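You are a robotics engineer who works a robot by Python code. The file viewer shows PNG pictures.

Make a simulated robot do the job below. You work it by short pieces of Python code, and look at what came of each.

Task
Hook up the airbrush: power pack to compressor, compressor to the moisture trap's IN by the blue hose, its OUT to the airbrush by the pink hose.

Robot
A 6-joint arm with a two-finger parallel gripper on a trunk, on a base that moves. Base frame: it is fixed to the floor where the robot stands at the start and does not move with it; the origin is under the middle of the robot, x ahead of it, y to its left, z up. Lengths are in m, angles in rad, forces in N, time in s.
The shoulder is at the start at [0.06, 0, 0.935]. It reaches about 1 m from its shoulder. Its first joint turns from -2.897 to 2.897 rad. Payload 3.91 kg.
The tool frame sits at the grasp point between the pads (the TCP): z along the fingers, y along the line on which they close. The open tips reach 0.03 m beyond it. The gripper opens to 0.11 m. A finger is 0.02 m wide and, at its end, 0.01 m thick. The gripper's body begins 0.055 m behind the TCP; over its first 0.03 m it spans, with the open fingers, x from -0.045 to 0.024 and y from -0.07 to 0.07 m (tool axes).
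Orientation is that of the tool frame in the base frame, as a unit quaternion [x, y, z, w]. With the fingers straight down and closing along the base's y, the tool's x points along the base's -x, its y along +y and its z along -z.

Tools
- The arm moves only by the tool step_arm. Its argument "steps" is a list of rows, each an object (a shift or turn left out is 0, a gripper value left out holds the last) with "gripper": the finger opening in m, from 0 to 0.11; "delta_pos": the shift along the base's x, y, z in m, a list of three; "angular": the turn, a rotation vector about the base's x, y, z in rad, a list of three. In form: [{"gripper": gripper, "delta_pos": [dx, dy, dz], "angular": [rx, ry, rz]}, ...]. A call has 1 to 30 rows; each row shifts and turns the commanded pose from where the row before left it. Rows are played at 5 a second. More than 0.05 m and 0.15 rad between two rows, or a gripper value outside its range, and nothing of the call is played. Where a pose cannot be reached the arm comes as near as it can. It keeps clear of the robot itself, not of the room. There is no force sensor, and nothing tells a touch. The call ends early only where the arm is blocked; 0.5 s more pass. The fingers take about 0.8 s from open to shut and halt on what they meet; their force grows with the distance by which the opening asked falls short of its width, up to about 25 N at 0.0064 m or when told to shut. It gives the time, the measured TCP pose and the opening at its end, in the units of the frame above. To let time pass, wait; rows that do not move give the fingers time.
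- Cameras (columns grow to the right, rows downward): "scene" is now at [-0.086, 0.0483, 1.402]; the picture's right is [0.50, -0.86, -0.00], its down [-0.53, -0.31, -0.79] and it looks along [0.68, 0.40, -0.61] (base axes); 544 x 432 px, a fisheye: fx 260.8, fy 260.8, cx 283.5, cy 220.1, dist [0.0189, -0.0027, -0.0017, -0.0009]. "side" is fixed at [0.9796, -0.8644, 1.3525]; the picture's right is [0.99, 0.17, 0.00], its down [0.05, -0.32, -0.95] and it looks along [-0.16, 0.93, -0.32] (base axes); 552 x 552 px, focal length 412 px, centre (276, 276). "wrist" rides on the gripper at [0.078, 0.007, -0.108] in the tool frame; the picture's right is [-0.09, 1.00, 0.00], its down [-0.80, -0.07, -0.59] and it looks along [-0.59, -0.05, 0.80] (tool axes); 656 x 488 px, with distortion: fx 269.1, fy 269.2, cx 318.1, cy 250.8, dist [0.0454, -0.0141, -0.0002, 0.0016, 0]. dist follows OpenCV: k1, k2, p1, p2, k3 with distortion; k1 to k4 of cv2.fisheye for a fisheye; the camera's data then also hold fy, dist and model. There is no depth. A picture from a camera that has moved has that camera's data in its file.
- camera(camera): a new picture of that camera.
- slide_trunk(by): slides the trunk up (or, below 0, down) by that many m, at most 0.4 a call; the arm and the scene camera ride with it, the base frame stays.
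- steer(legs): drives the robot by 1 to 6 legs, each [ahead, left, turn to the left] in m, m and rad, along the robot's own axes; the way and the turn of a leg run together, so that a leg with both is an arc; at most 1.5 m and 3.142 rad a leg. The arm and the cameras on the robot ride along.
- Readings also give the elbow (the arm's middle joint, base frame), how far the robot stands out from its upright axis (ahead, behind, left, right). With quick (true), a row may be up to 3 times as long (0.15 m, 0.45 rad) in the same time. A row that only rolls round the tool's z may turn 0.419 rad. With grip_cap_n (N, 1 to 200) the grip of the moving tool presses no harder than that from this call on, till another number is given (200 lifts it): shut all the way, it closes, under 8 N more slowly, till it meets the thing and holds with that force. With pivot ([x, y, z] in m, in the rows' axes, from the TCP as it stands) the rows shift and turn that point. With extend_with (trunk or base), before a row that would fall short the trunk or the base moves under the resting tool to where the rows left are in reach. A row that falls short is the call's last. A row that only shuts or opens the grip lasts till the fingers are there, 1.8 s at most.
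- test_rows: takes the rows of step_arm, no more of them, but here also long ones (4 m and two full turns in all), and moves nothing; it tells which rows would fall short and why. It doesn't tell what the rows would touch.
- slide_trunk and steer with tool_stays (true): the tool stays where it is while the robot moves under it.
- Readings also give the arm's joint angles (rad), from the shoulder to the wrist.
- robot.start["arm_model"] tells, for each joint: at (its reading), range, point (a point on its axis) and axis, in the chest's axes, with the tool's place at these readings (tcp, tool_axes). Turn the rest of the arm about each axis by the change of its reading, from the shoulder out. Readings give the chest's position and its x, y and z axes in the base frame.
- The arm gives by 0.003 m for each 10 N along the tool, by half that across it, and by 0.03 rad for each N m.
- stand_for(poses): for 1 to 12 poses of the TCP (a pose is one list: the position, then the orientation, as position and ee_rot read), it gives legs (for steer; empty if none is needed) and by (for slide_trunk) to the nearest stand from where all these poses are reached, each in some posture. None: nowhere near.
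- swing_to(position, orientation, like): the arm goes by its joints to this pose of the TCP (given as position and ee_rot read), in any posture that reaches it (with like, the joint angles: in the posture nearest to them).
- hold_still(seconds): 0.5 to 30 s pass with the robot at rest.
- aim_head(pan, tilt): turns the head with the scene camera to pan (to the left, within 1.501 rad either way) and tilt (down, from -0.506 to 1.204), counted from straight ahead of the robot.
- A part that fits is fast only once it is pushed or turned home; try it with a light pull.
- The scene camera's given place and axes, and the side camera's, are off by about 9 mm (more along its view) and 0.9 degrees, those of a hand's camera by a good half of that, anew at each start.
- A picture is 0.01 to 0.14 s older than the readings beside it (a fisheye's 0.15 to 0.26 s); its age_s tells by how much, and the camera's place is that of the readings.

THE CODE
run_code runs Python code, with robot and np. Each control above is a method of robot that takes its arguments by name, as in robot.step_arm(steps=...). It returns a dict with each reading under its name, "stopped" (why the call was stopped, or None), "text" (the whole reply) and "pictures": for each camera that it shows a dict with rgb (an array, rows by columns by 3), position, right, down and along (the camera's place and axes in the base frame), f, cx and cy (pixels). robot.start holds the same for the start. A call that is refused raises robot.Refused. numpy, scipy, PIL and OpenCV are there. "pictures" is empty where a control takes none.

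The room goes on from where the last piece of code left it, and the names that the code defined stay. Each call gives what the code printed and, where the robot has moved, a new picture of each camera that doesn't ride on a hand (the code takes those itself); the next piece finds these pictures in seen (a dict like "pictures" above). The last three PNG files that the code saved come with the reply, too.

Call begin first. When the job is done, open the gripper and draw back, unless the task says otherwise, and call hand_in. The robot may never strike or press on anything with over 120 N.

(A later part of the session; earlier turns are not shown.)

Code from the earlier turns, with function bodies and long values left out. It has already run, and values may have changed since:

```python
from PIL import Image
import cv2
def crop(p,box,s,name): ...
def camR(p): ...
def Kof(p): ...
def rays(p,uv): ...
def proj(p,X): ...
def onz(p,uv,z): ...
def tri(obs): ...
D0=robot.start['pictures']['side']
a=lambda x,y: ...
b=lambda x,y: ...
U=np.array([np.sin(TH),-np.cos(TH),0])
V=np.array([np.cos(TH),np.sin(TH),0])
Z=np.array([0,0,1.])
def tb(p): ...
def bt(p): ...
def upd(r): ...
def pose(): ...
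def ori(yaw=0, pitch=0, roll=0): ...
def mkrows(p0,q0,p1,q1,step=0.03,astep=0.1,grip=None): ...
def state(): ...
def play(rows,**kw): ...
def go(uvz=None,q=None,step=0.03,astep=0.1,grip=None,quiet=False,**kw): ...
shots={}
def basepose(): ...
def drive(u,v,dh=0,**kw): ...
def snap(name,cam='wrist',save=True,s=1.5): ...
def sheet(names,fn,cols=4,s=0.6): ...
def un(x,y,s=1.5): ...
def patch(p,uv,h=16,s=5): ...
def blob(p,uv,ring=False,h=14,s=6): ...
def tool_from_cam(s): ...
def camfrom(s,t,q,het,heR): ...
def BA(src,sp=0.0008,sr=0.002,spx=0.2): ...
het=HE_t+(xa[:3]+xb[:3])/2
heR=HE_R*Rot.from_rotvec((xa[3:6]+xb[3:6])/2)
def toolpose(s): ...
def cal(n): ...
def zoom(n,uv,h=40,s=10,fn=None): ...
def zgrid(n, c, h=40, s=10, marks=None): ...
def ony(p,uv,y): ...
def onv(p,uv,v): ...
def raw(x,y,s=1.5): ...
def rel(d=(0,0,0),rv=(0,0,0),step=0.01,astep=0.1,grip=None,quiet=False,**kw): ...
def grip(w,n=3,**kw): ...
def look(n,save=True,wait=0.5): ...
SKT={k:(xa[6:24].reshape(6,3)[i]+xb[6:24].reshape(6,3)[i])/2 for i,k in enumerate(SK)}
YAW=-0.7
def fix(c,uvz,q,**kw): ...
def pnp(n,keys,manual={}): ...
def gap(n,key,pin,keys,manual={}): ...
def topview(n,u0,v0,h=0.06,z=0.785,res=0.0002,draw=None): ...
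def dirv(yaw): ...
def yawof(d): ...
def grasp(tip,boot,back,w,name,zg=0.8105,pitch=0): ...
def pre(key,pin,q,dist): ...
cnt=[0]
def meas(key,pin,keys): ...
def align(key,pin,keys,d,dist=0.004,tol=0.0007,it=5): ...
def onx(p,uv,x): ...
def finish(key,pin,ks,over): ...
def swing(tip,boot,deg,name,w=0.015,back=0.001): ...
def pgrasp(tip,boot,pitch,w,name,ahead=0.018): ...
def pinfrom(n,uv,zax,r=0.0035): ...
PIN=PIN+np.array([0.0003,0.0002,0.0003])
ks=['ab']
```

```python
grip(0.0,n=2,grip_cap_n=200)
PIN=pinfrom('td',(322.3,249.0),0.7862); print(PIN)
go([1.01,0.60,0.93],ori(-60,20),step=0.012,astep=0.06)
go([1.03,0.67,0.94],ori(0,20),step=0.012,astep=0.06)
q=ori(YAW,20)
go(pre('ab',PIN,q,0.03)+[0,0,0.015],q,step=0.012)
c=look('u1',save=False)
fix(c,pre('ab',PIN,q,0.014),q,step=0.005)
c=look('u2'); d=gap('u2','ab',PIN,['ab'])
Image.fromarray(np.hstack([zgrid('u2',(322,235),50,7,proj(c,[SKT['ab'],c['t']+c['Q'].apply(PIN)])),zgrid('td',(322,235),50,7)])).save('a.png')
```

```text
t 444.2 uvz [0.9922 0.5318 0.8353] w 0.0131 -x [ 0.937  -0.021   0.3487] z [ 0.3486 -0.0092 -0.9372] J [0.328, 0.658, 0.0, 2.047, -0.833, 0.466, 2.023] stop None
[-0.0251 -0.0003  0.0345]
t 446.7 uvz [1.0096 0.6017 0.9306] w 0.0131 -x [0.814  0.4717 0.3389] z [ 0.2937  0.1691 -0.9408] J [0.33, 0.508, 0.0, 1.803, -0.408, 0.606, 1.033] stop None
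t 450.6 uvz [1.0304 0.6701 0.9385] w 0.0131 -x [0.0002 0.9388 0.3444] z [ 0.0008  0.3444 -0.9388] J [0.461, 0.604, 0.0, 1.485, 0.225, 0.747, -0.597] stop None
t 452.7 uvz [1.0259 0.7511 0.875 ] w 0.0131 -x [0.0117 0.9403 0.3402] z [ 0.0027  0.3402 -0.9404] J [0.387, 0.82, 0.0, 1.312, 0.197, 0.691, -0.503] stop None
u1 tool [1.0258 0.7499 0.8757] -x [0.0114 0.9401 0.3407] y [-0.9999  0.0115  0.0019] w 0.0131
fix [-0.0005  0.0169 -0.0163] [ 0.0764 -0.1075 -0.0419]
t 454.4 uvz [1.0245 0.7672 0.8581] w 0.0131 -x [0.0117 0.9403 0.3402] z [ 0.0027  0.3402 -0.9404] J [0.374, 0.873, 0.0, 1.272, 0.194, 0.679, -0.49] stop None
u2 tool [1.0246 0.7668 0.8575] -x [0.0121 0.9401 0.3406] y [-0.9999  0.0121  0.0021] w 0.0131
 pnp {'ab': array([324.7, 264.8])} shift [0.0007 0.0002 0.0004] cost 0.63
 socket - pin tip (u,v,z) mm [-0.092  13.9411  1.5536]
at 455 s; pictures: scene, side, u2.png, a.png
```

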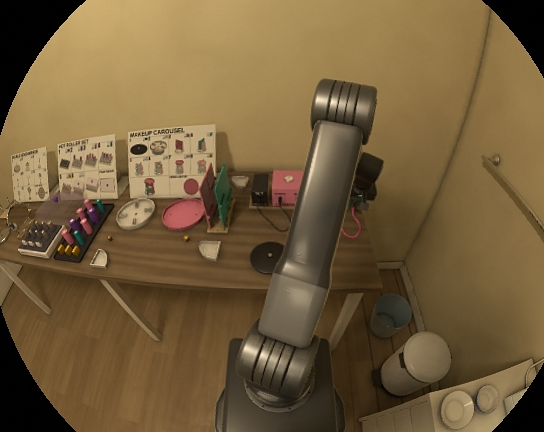

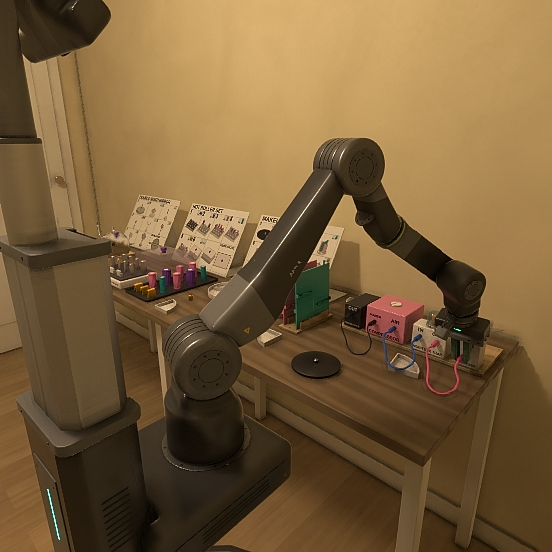

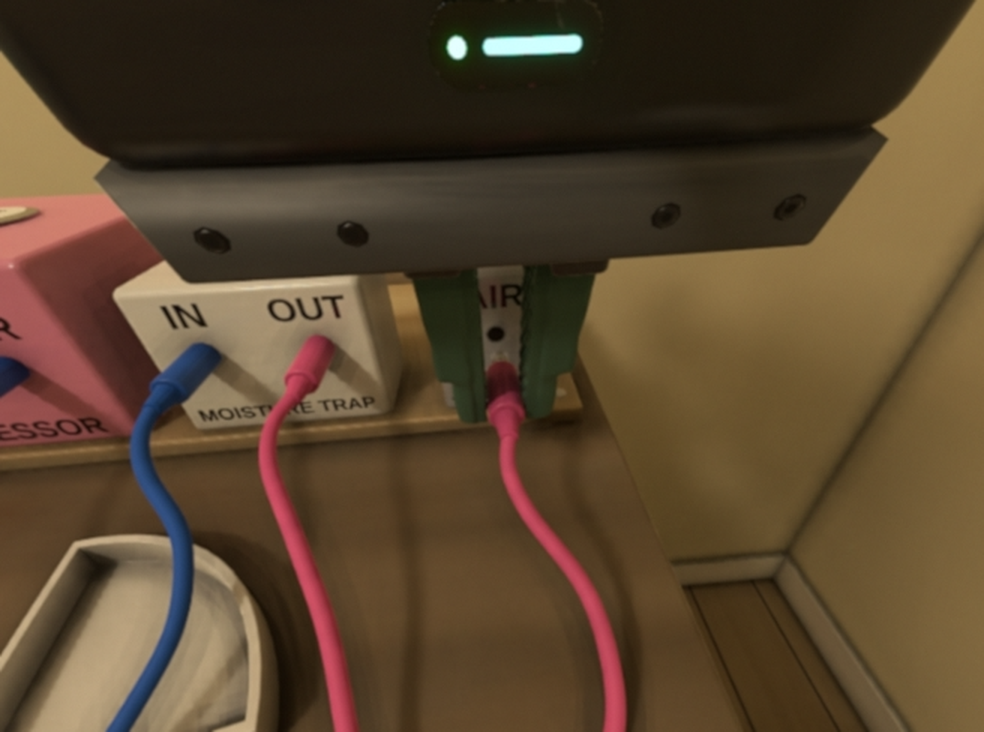

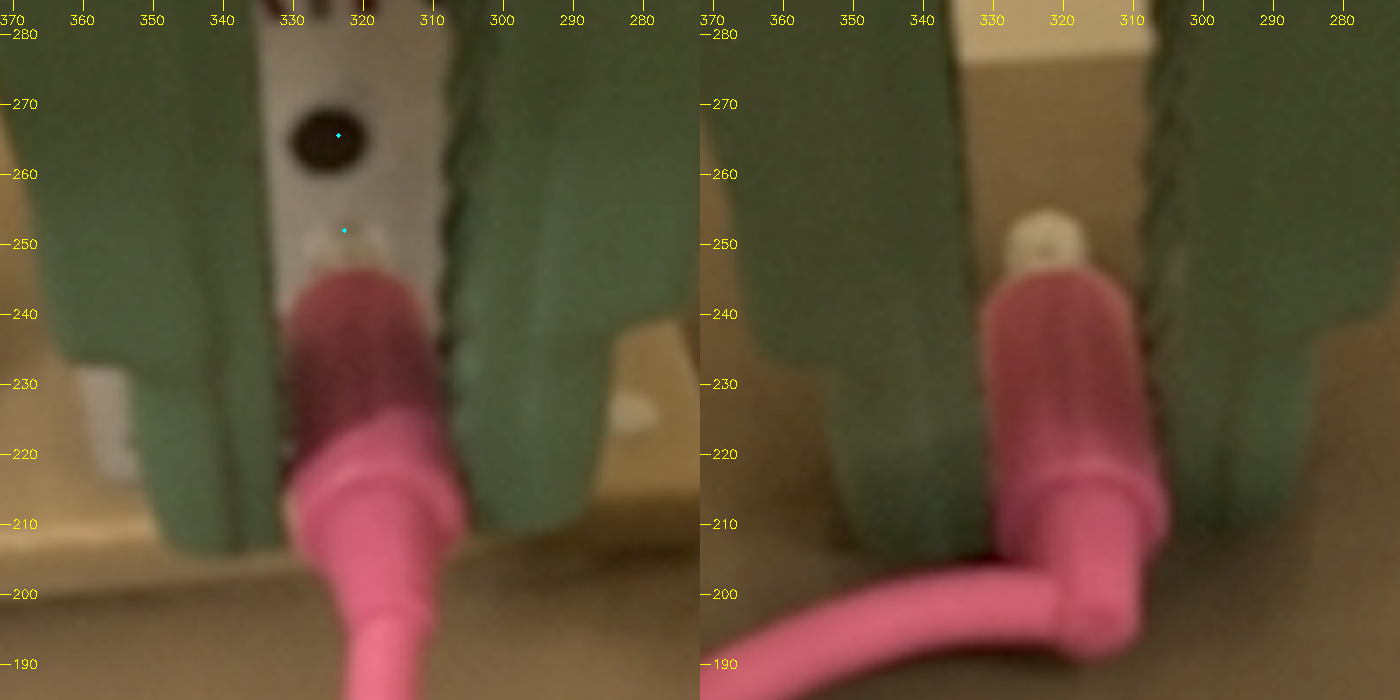

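```python
PIN=PIN+np.array([0.0002,0,0.0002])
t,Q=pnp('u2',['ab']); c0=camfrom(shots['u2'],t,Q,het,heR)
uv0=np.array(un(305,308)); SKT['lm']=onv(c0,uv0,0.8172)[0]; print(bt(SKT['lm']))
def faceimg(c,ctr,hw=0.018,hh=0.008,res=0.0002):
    uu,zz=np.meshgrid(np.arange(-hw,hw,res),np.arange(hh,-hh,-res))
    X=ctr+uu.reshape(-1,1)*U+zz.reshape(-1,1)*Z
    m=proj(c,X).reshape(*uu.shape,2).astype(np.float32)
    return cv2.remap(cv2.cvtColor(c['rgb'],cv2.COLOR_RGB2GRAY),m[...,0],m[...,1],cv2.INTER_CUBIC)
TPL=faceimg(c0,SKT['lm'])
def meas2(key,pin,keys=None):
    cnt[0]+=1; n='z%d'%cnt[0]; c=look(n,save=False)
    I=faceimg(c,SKT['lm'],0.022,0.012); R=cv2.matchTemplate(I,TPL,cv2.TM_CCOEFF_NORMED); _,mx,_,loc=cv2.minMaxLoc(R)
    X=SKT['lm']+(loc[0]*0.0002-0.004)*U-(loc[1]*0.0002-0.004)*Z
    print(' ncc',round(mx,2)); return gap(n,key,pin,['lm'],{'lm':proj(c,X)[0]}),n
meas_old=meas; meas=meas2
d=gap('u2','ab',PIN,['ab'])
d,n0=align('ab',PIN,None,d)
rel((0.5*d[0],d[1]+0.004,0.5*d[2]),step=0.002,quiet=True); d,n1=meas('ab',PIN)
rel((0,0.004,0),step=0.002,quiet=True); d,n2=meas('ab',PIN)
Image.fromarray(np.hstack([zgrid(n,(322,235),42,7) for n in [n0,n1,n2]])).save('a.png')
```

```text
pnp {'ab': array([324.7, 264.8])} shift [0.0007 0.0002 0.0004] cost 0.63
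[0.9468 0.8172 0.8548]
 pnp {'ab': array([324.7, 264.8])} shift [0.0007 0.0002 0.0004] cost 0.63
 socket - pin tip (u,v,z) mm [-0.0901 14.061   1.8098]
z46 tool [1.0245 0.7754 0.8588] -x [0.0119 0.9401 0.3406] y [-0.9999  0.0122  0.0013] w 0.0131
 ncc 0.99
 pnp {'lm': array([454.2, 275. ])} shift [-0.0001 -0.0002 -0.0003] cost 0.1
 socket - pin tip (u,v,z) mm [0.8305 5.7692 1.234 ]
z47 tool [1.0248 0.7755 0.8607] -x [0.0119 0.9402 0.3405] y [-0.9999  0.0117  0.0028] w 0.0131
 ncc 0.99
 pnp {'lm': array([454.4, 271.6])} shift [ 0.0004  0.0001 -0.0002] cost 0.14
 socket - pin tip (u,v,z) mm [ 0.1603  5.5093 -0.8051]
z48 tool [1.0247 0.7854 0.8595] -x [0.0125 0.941  0.3382] y [-0.9999  0.0119  0.0038] w 0.0131
 ncc 0.99
 pnp {'lm': array([460.4, 264.7])} shift [ 0.0003  0.0001 -0.0001] cost 0.1
 socket - pin tip (u,v,z) mm [ 0.3219 -4.4871  0.3597]
z49 tool [1.0252 0.7896 0.8591] -x [0.0102 0.9423 0.3347] y [-0.9999  0.0093  0.0044] w 0.0131
 ncc 0.99
 pnp {'lm': array([463. , 260.6])} shift [0.     0.0003 0.0006] cost 0.35
 socket - pin tip (u,v,z) mm [ 0.2214 -8.7551  0.2737]
at 461 s; pictures: scene, side, a.png
```

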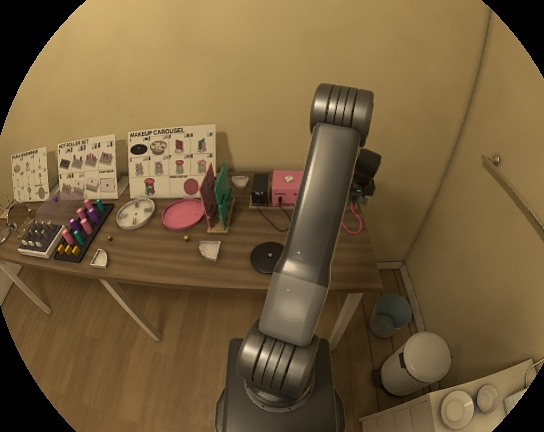

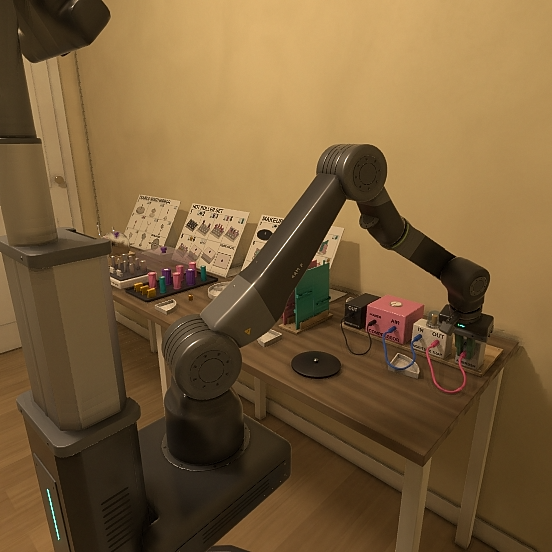

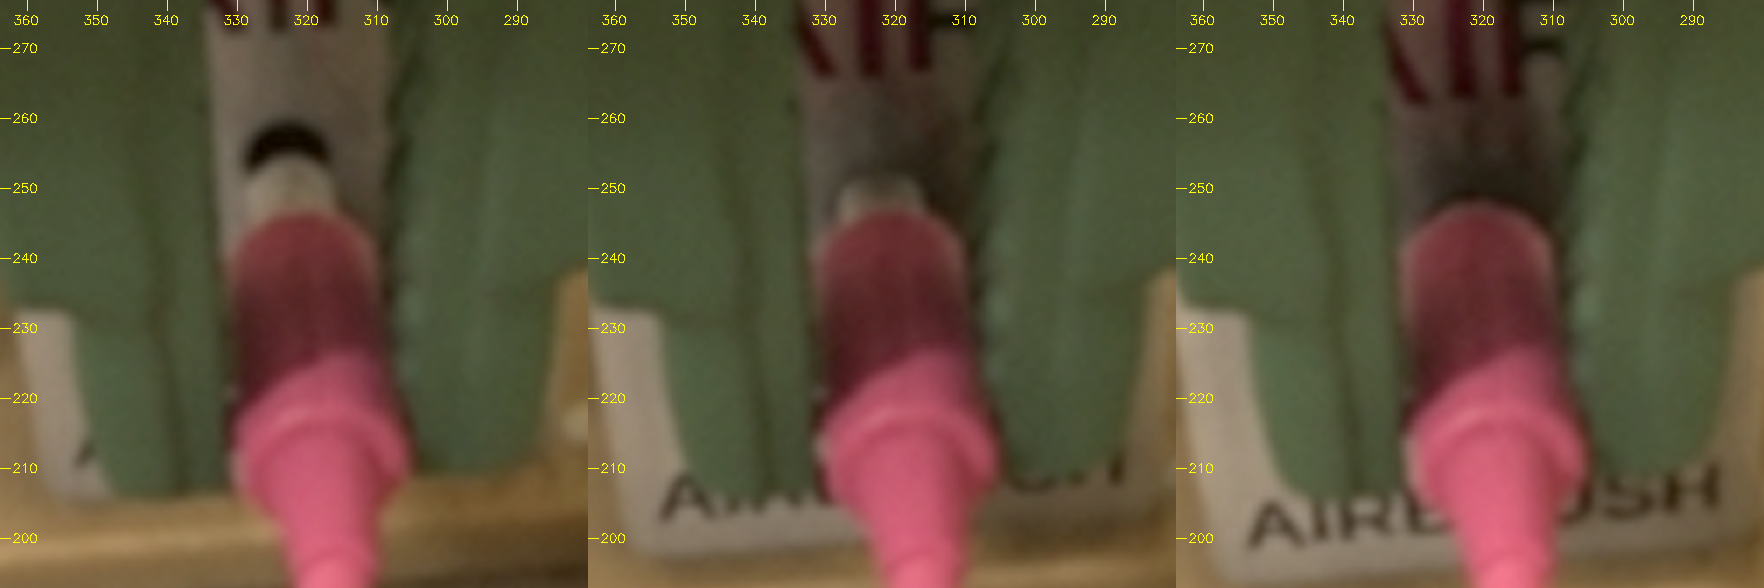

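```python
ns=[]
for s in (0.004,0.004,0.003,0.002):
    rel((0,s,0),step=0.002,quiet=True); d,n=meas('ab',PIN); ns.append(n)
Image.fromarray(np.hstack([zgrid(n,(322,230),44,5) for n in ns])).save('a.png')
```

```text
z50 tool [1.0246 0.7905 0.8598] -x [0.0107 0.9446 0.328 ] y [-0.9999  0.0095  0.0054] w 0.0131
 ncc 0.99
 pnp {'lm': array([464.1, 259.1])} shift [0.0008 0.0006 0.0002] cost 0.88
 socket - pin tip (u,v,z) mm [-0.0072 -9.7245  0.1863]
z51 tool [1.0256 0.7953 0.8607] -x [0.0111 0.944  0.3297] y [-0.9999  0.0102  0.0043] w 0.0131
 ncc 0.99
 pnp {'lm': array([467. , 254.9])} shift [ 0.0001 -0.0002 -0.0004] cost 0.2
 socket - pin tip (u,v,z) mm [ -0.273  -13.7598  -0.1436]
z52 tool [1.0243 0.7961 0.8595] -x [0.0129 0.9445 0.3282] y [-0.9999  0.0141 -0.0015] w 0.0131
 ncc 0.99
 pnp {'lm': array([467.6, 254.9])} shift [0.0006 0.0004 0.0001] cost 0.39
 socket - pin tip (u,v,z) mm [  0.2481 -15.1847   0.5564]
z53 tool [1.0243 0.7962 0.8595] -x [0.0128 0.9451 0.3264] y [-0.9999  0.0141 -0.0014] w 0.0131
 ncc 0.99
 pnp {'lm': array([467.6, 254.8])} shift [0.0006 0.0004 0.0001] cost 0.39
 socket - pin tip (u,v,z) mm [  0.2844 -15.2159   0.5655]
at 465 s; pictures: scene, side, a.png
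```

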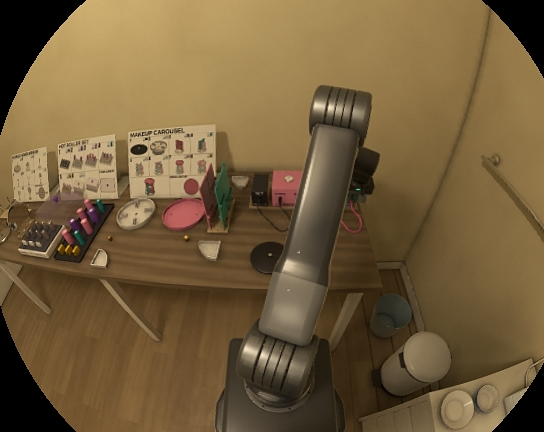

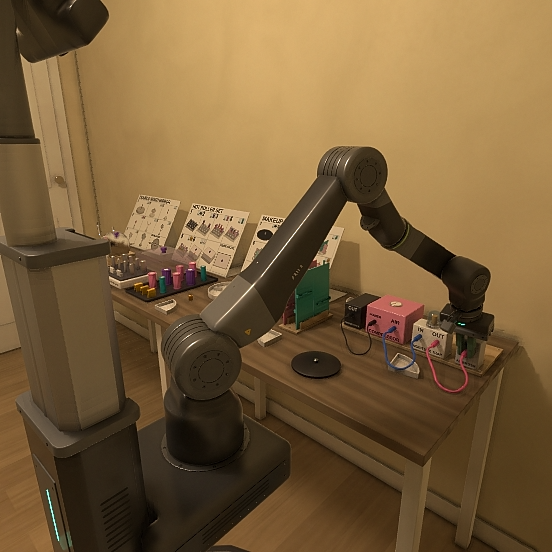

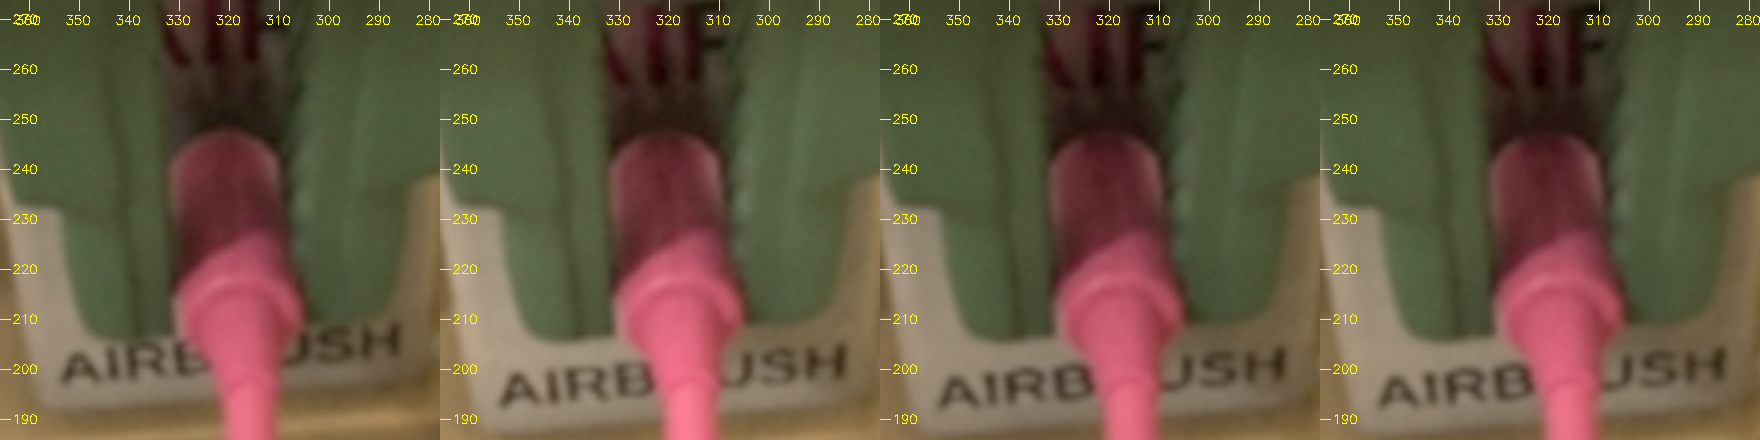

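```python
finish('ab',PIN,None,0.0064)
grip(0.023)
rel((0,-0.025,0.035),step=0.006)
go([1.0,0.72,1.0],ori(0,5),grip=0.11)
go([0.985,0.835,1.0],ori(0,5),step=0.02)
c=look('f1')
A=zgrid('f1',proj(c,(SKT['out']+SKT['ab'])/2-0.015*V)[0],65,7,proj(c,[SKT['out'],SKT['ab']]))
go([0.72,0.835,1.03],ori(0,5),step=0.02)
c=look('f2',save=False)
B=zgrid('f2',proj(c,(SKT['pp']+SKT['pw'])/2-0.015*V)[0],65,7,proj(c,[SKT['pp'],SKT['pw']]))
Image.fromarray(np.hstack([B,A])).save('a.png')
```

```text
z54 tool [1.0243 0.796  0.8602] -x [0.013  0.9467 0.322 ] y [-0.9999  0.0137  0.0002] w 0.0131
 ncc 0.99
 pnp {'lm': array([467.6, 254.5])} shift [ 0.0008  0.0003 -0.0002] cost 0.61
 socket - pin tip (u,v,z) mm [  0.0642 -14.8452   0.3761]
z55 tool [1.0252 0.7952 0.8599] -x [0.0107 0.9383 0.3458] y [-0.9999  0.0129 -0.0041] w 0.0131
 ncc 0.99
 pnp {'lm': array([467.4, 255.8])} shift [ 0.0002 -0.     -0.0002] cost 0.06
 socket - pin tip (u,v,z) mm [ -0.2758 -14.275   -0.2256]
z56 tool [1.0251 0.7957 0.8606] -x [0.0116 0.9444 0.3287] y [-0.9999  0.0124 -0.0003] w 0.0131
 ncc 0.99
 pnp {'lm': array([467.8, 255. ])} shift [ 0.0004 -0.0001 -0.0005] cost 0.37
 socket - pin tip (u,v,z) mm [ -0.342  -14.3148   0.047 ]
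t 470.1 uvz [1.0252 0.7959 0.8601] w 0.0131 -x [0.0108 0.9412 0.3376] z [ 0.0078  0.3375 -0.9413] J [0.354, 0.916, 0.0, 1.176, 0.162, 0.73, -0.442] stop None
t 471.3 uvz [1.0263 0.7962 0.8597] w 0.0226 -x [0.0137 0.9409 0.3383] z [ 0.0066  0.3382 -0.941 ] J [0.354, 0.918, 0.0, 1.175, 0.166, 0.728, -0.443] stop None
t 473.2 uvz [1.0248 0.772  0.8971] w 0.0225 -x [0.0112 0.94   0.3409] z [ 0.0053  0.3409 -0.9401] J [0.37, 0.824, 0.0, 1.237, 0.171, 0.754, -0.459] stop None
t 474.5 uvz [1.0002 0.7198 1.0006] w 0.1099 -x [-0.0024  0.9958  0.092 ] z [ 0.002   0.092  -0.9958] J [0.33, 0.663, 0.0, 1.183, 0.026, 1.206, -0.337] stop None
t 476.3 uvz [0.9826 0.8366 0.9975] w 0.1099 -x [0.0038 0.9965 0.0831] z [ 0.002   0.0831 -0.9965] J [0.248, 0.906, 0.0, 0.761, 0.019, 1.391, -0.243] stop None
f1 tool [0.9831 0.8371 0.9978] -x [0.0035 0.9966 0.0829] y [-1.      0.0037 -0.0019] w 0.1099
t 480.6 uvz [0.7223 0.8342 1.0336] w 0.1099 -x [-0.0006  0.9961  0.0885] z [ 0.0002  0.0885 -0.9961] J [-0.161, 0.78, 0.0, 0.897, -0.014, 1.375, 0.164] stop None
f2 tool [0.7218 0.8339 1.0329] -x [-0.0019  0.9962  0.0875] y [-1.     -0.0019 -0.0001] w 0.1099
at 481 s; pictures: scene, side, f1.png, a.png
```

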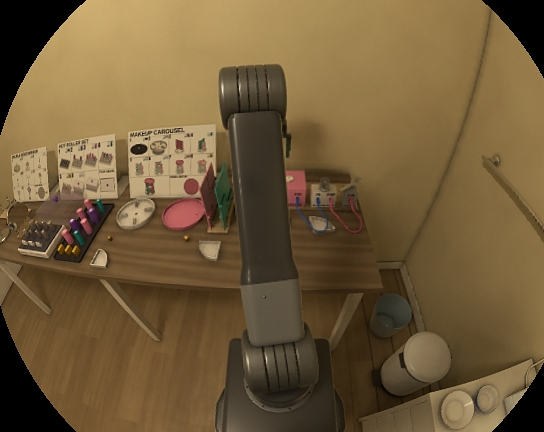

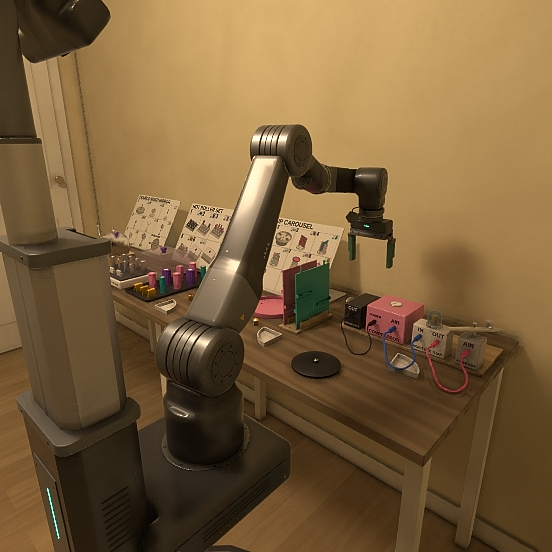

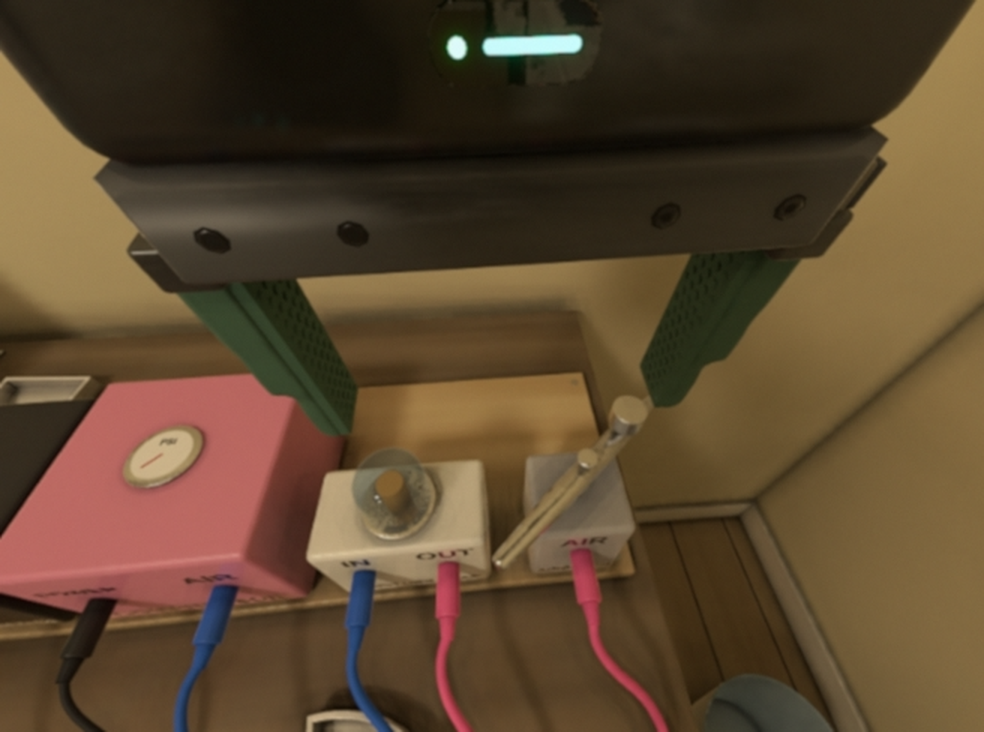

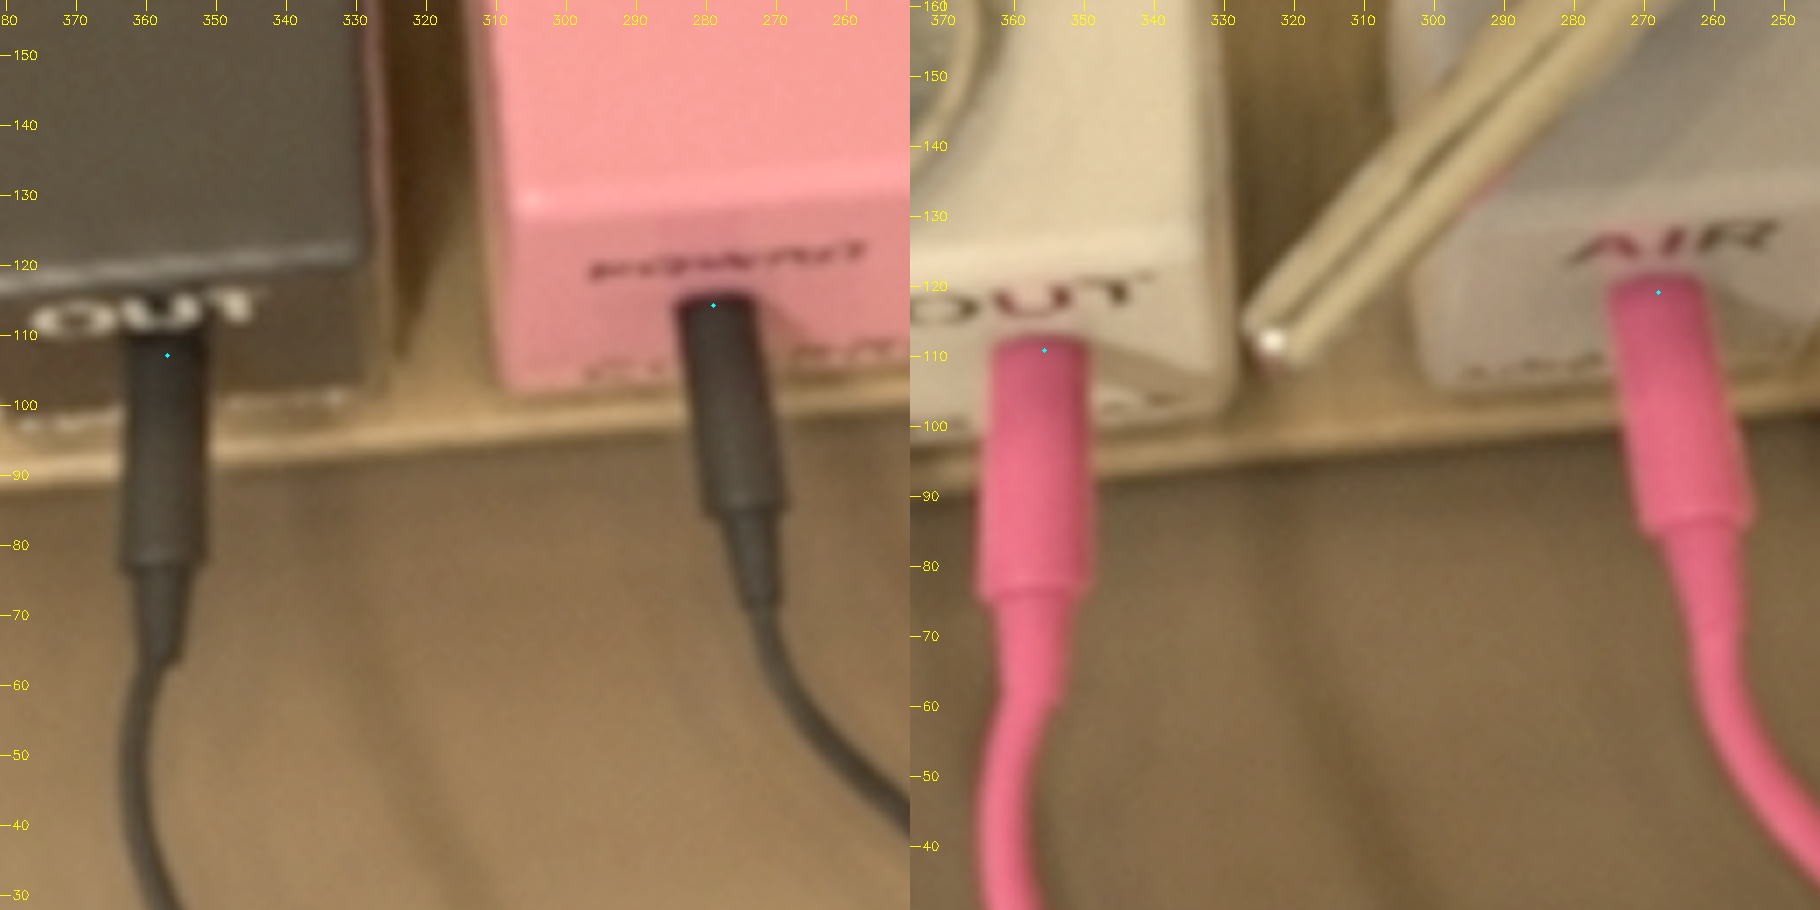

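```python
go([0.84,0.62,1.05],ori(0,15),step=0.025)
upd(robot.hold_still(seconds=3))
look('f3')
go([0.86,0.45,1.18],ori(0,0),step=0.025)
upd(robot.hold_still(seconds=2))
s=robot.camera(camera='side')['pictures']['side']
bx=(130,240,530,420)
im=Image.new('RGB',(1400,1260))
im.paste(Image.fromarray(D0['rgb']).crop(bx).resize((1400,630),Image.LANCZOS),(0,0)); im.paste(Image.fromarray(s['rgb']).crop(bx).resize((1400,630),Image.LANCZOS),(0,630)); im.save('a.png')
```

```text
t 484.2 uvz [0.8398 0.6217 1.0454] w 0.1099 -x [-0.0067  0.9672  0.2539] z [ 0.0013  0.2539 -0.9672] J [0.044, 0.25, 0.0, 1.663, 0.012, 0.969, -0.052] stop None
f3 tool [0.8401 0.6209 1.0455] -x [-0.0064  0.9669  0.2549] y [-1.     -0.0065 -0.0005] w 0.1099
t 490.5 uvz [0.8611 0.4497 1.1811] w 0.1099 -x [-0.0014  1.      0.0045] z [ 0.0001  0.0045 -1.    ] J [0.143, -0.101, 0.0, 1.588, 0.0, 1.648, -0.138] stop None
at 493 s; pictures: scene, side, f3.png, a.png
```

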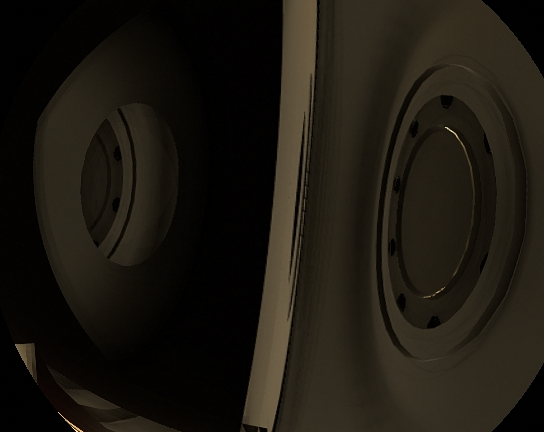

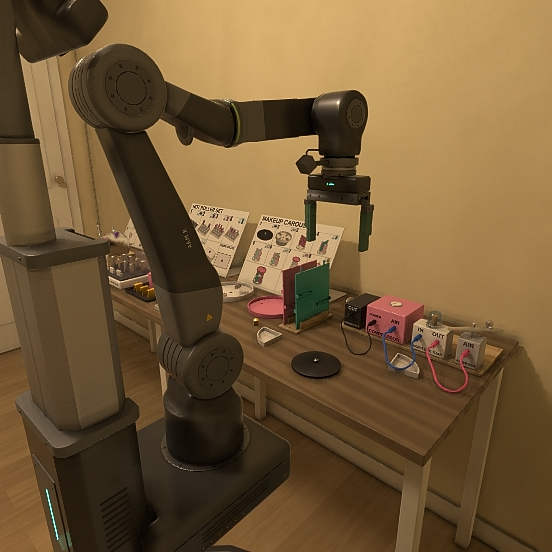

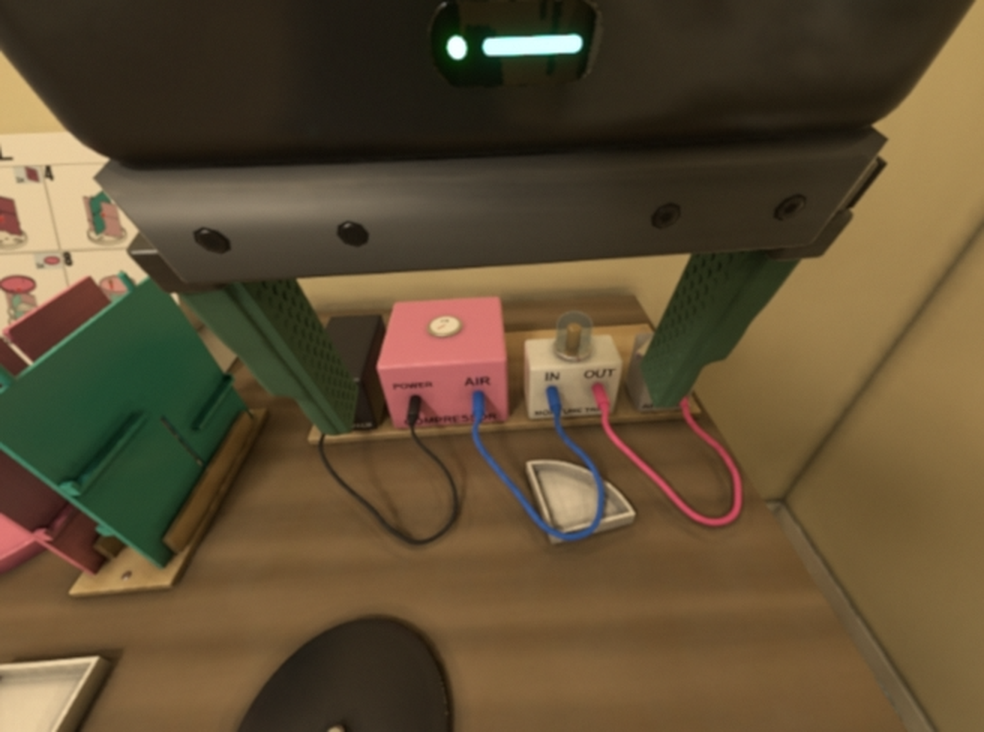

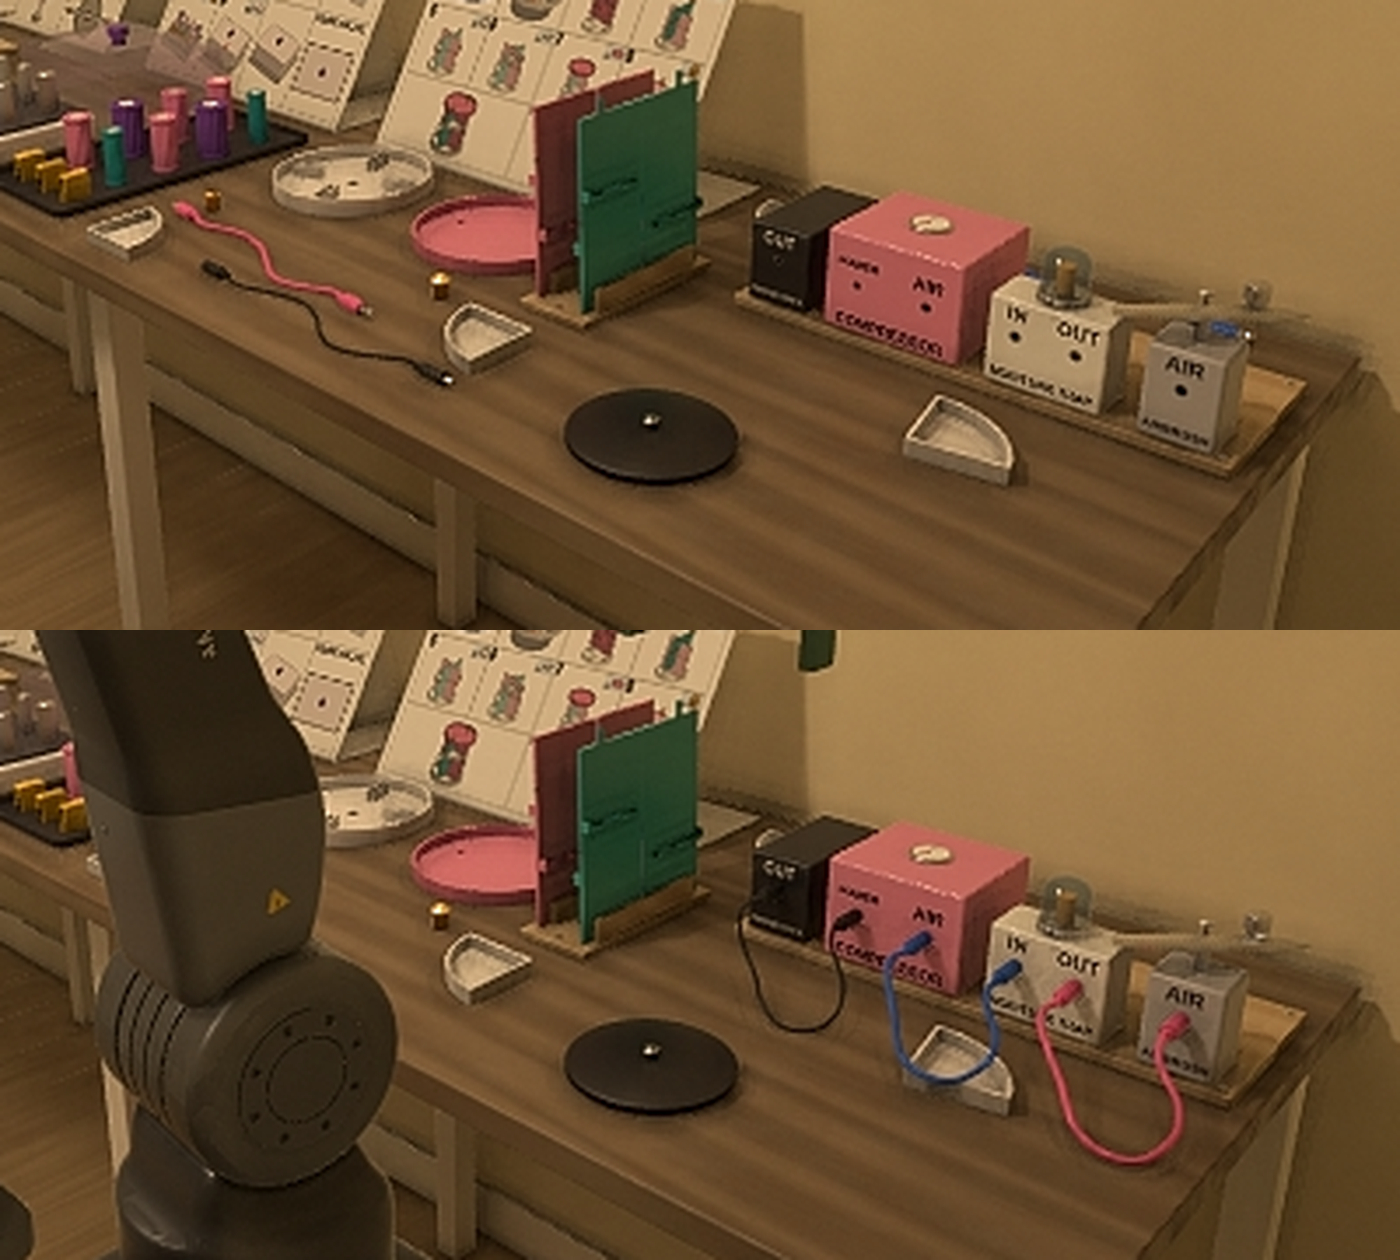

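```python
go([0.90,0.56,1.13],ori(0,0),step=0.02)
r=upd(robot.hold_still(seconds=2)); print(r['text'])
```

```text
t 495.1 uvz [0.9019 0.5605 1.13  ] w 0.1099 -x [ 0.0076  1.     -0.0008] z [-0.0027 -0.0008 -1.    ] J [0.206, 0.197, 0.0, 1.459, 0.002, 1.482, -0.192] stop None
t: 497.1
position: [1.0614, -0.0234, 1.1301]
ee_rot: [-0.473, 0.881, 0.001, -0.001]
width: 0.1099
joint angles: [0.206, 0.195, 0.0, 1.461, 0.002, 1.482, -0.192]
elbow: [0.766, -0.2284, 1.4155]
trunk travel left (down, up): [-0.4, 0.14]
robot x, y, heading: [0.7094, -0.3052, 1.0]
stands out: [0.48, 0.28, 0.28, 0.28]
chest position: [0.7087, -0.3046, 0.9844]
chest axes: [[0.5428, 0.8399, -0.0004], [-0.8399, 0.5428, 0.0003], [0.0005, 0.0002, 1.0]]
head pan, tilt: [-0.002, 0.752]
at 497 s; pictures: scene, side
```

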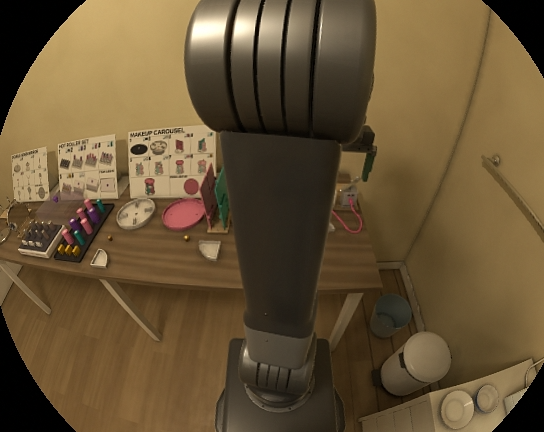

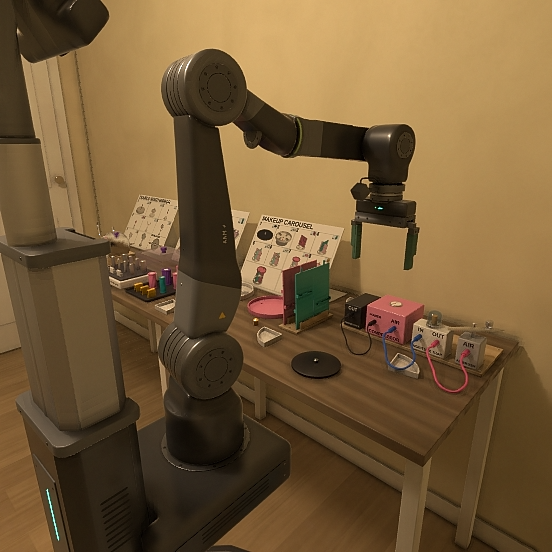

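Request:
hand_in()

```text
Handed in.
```

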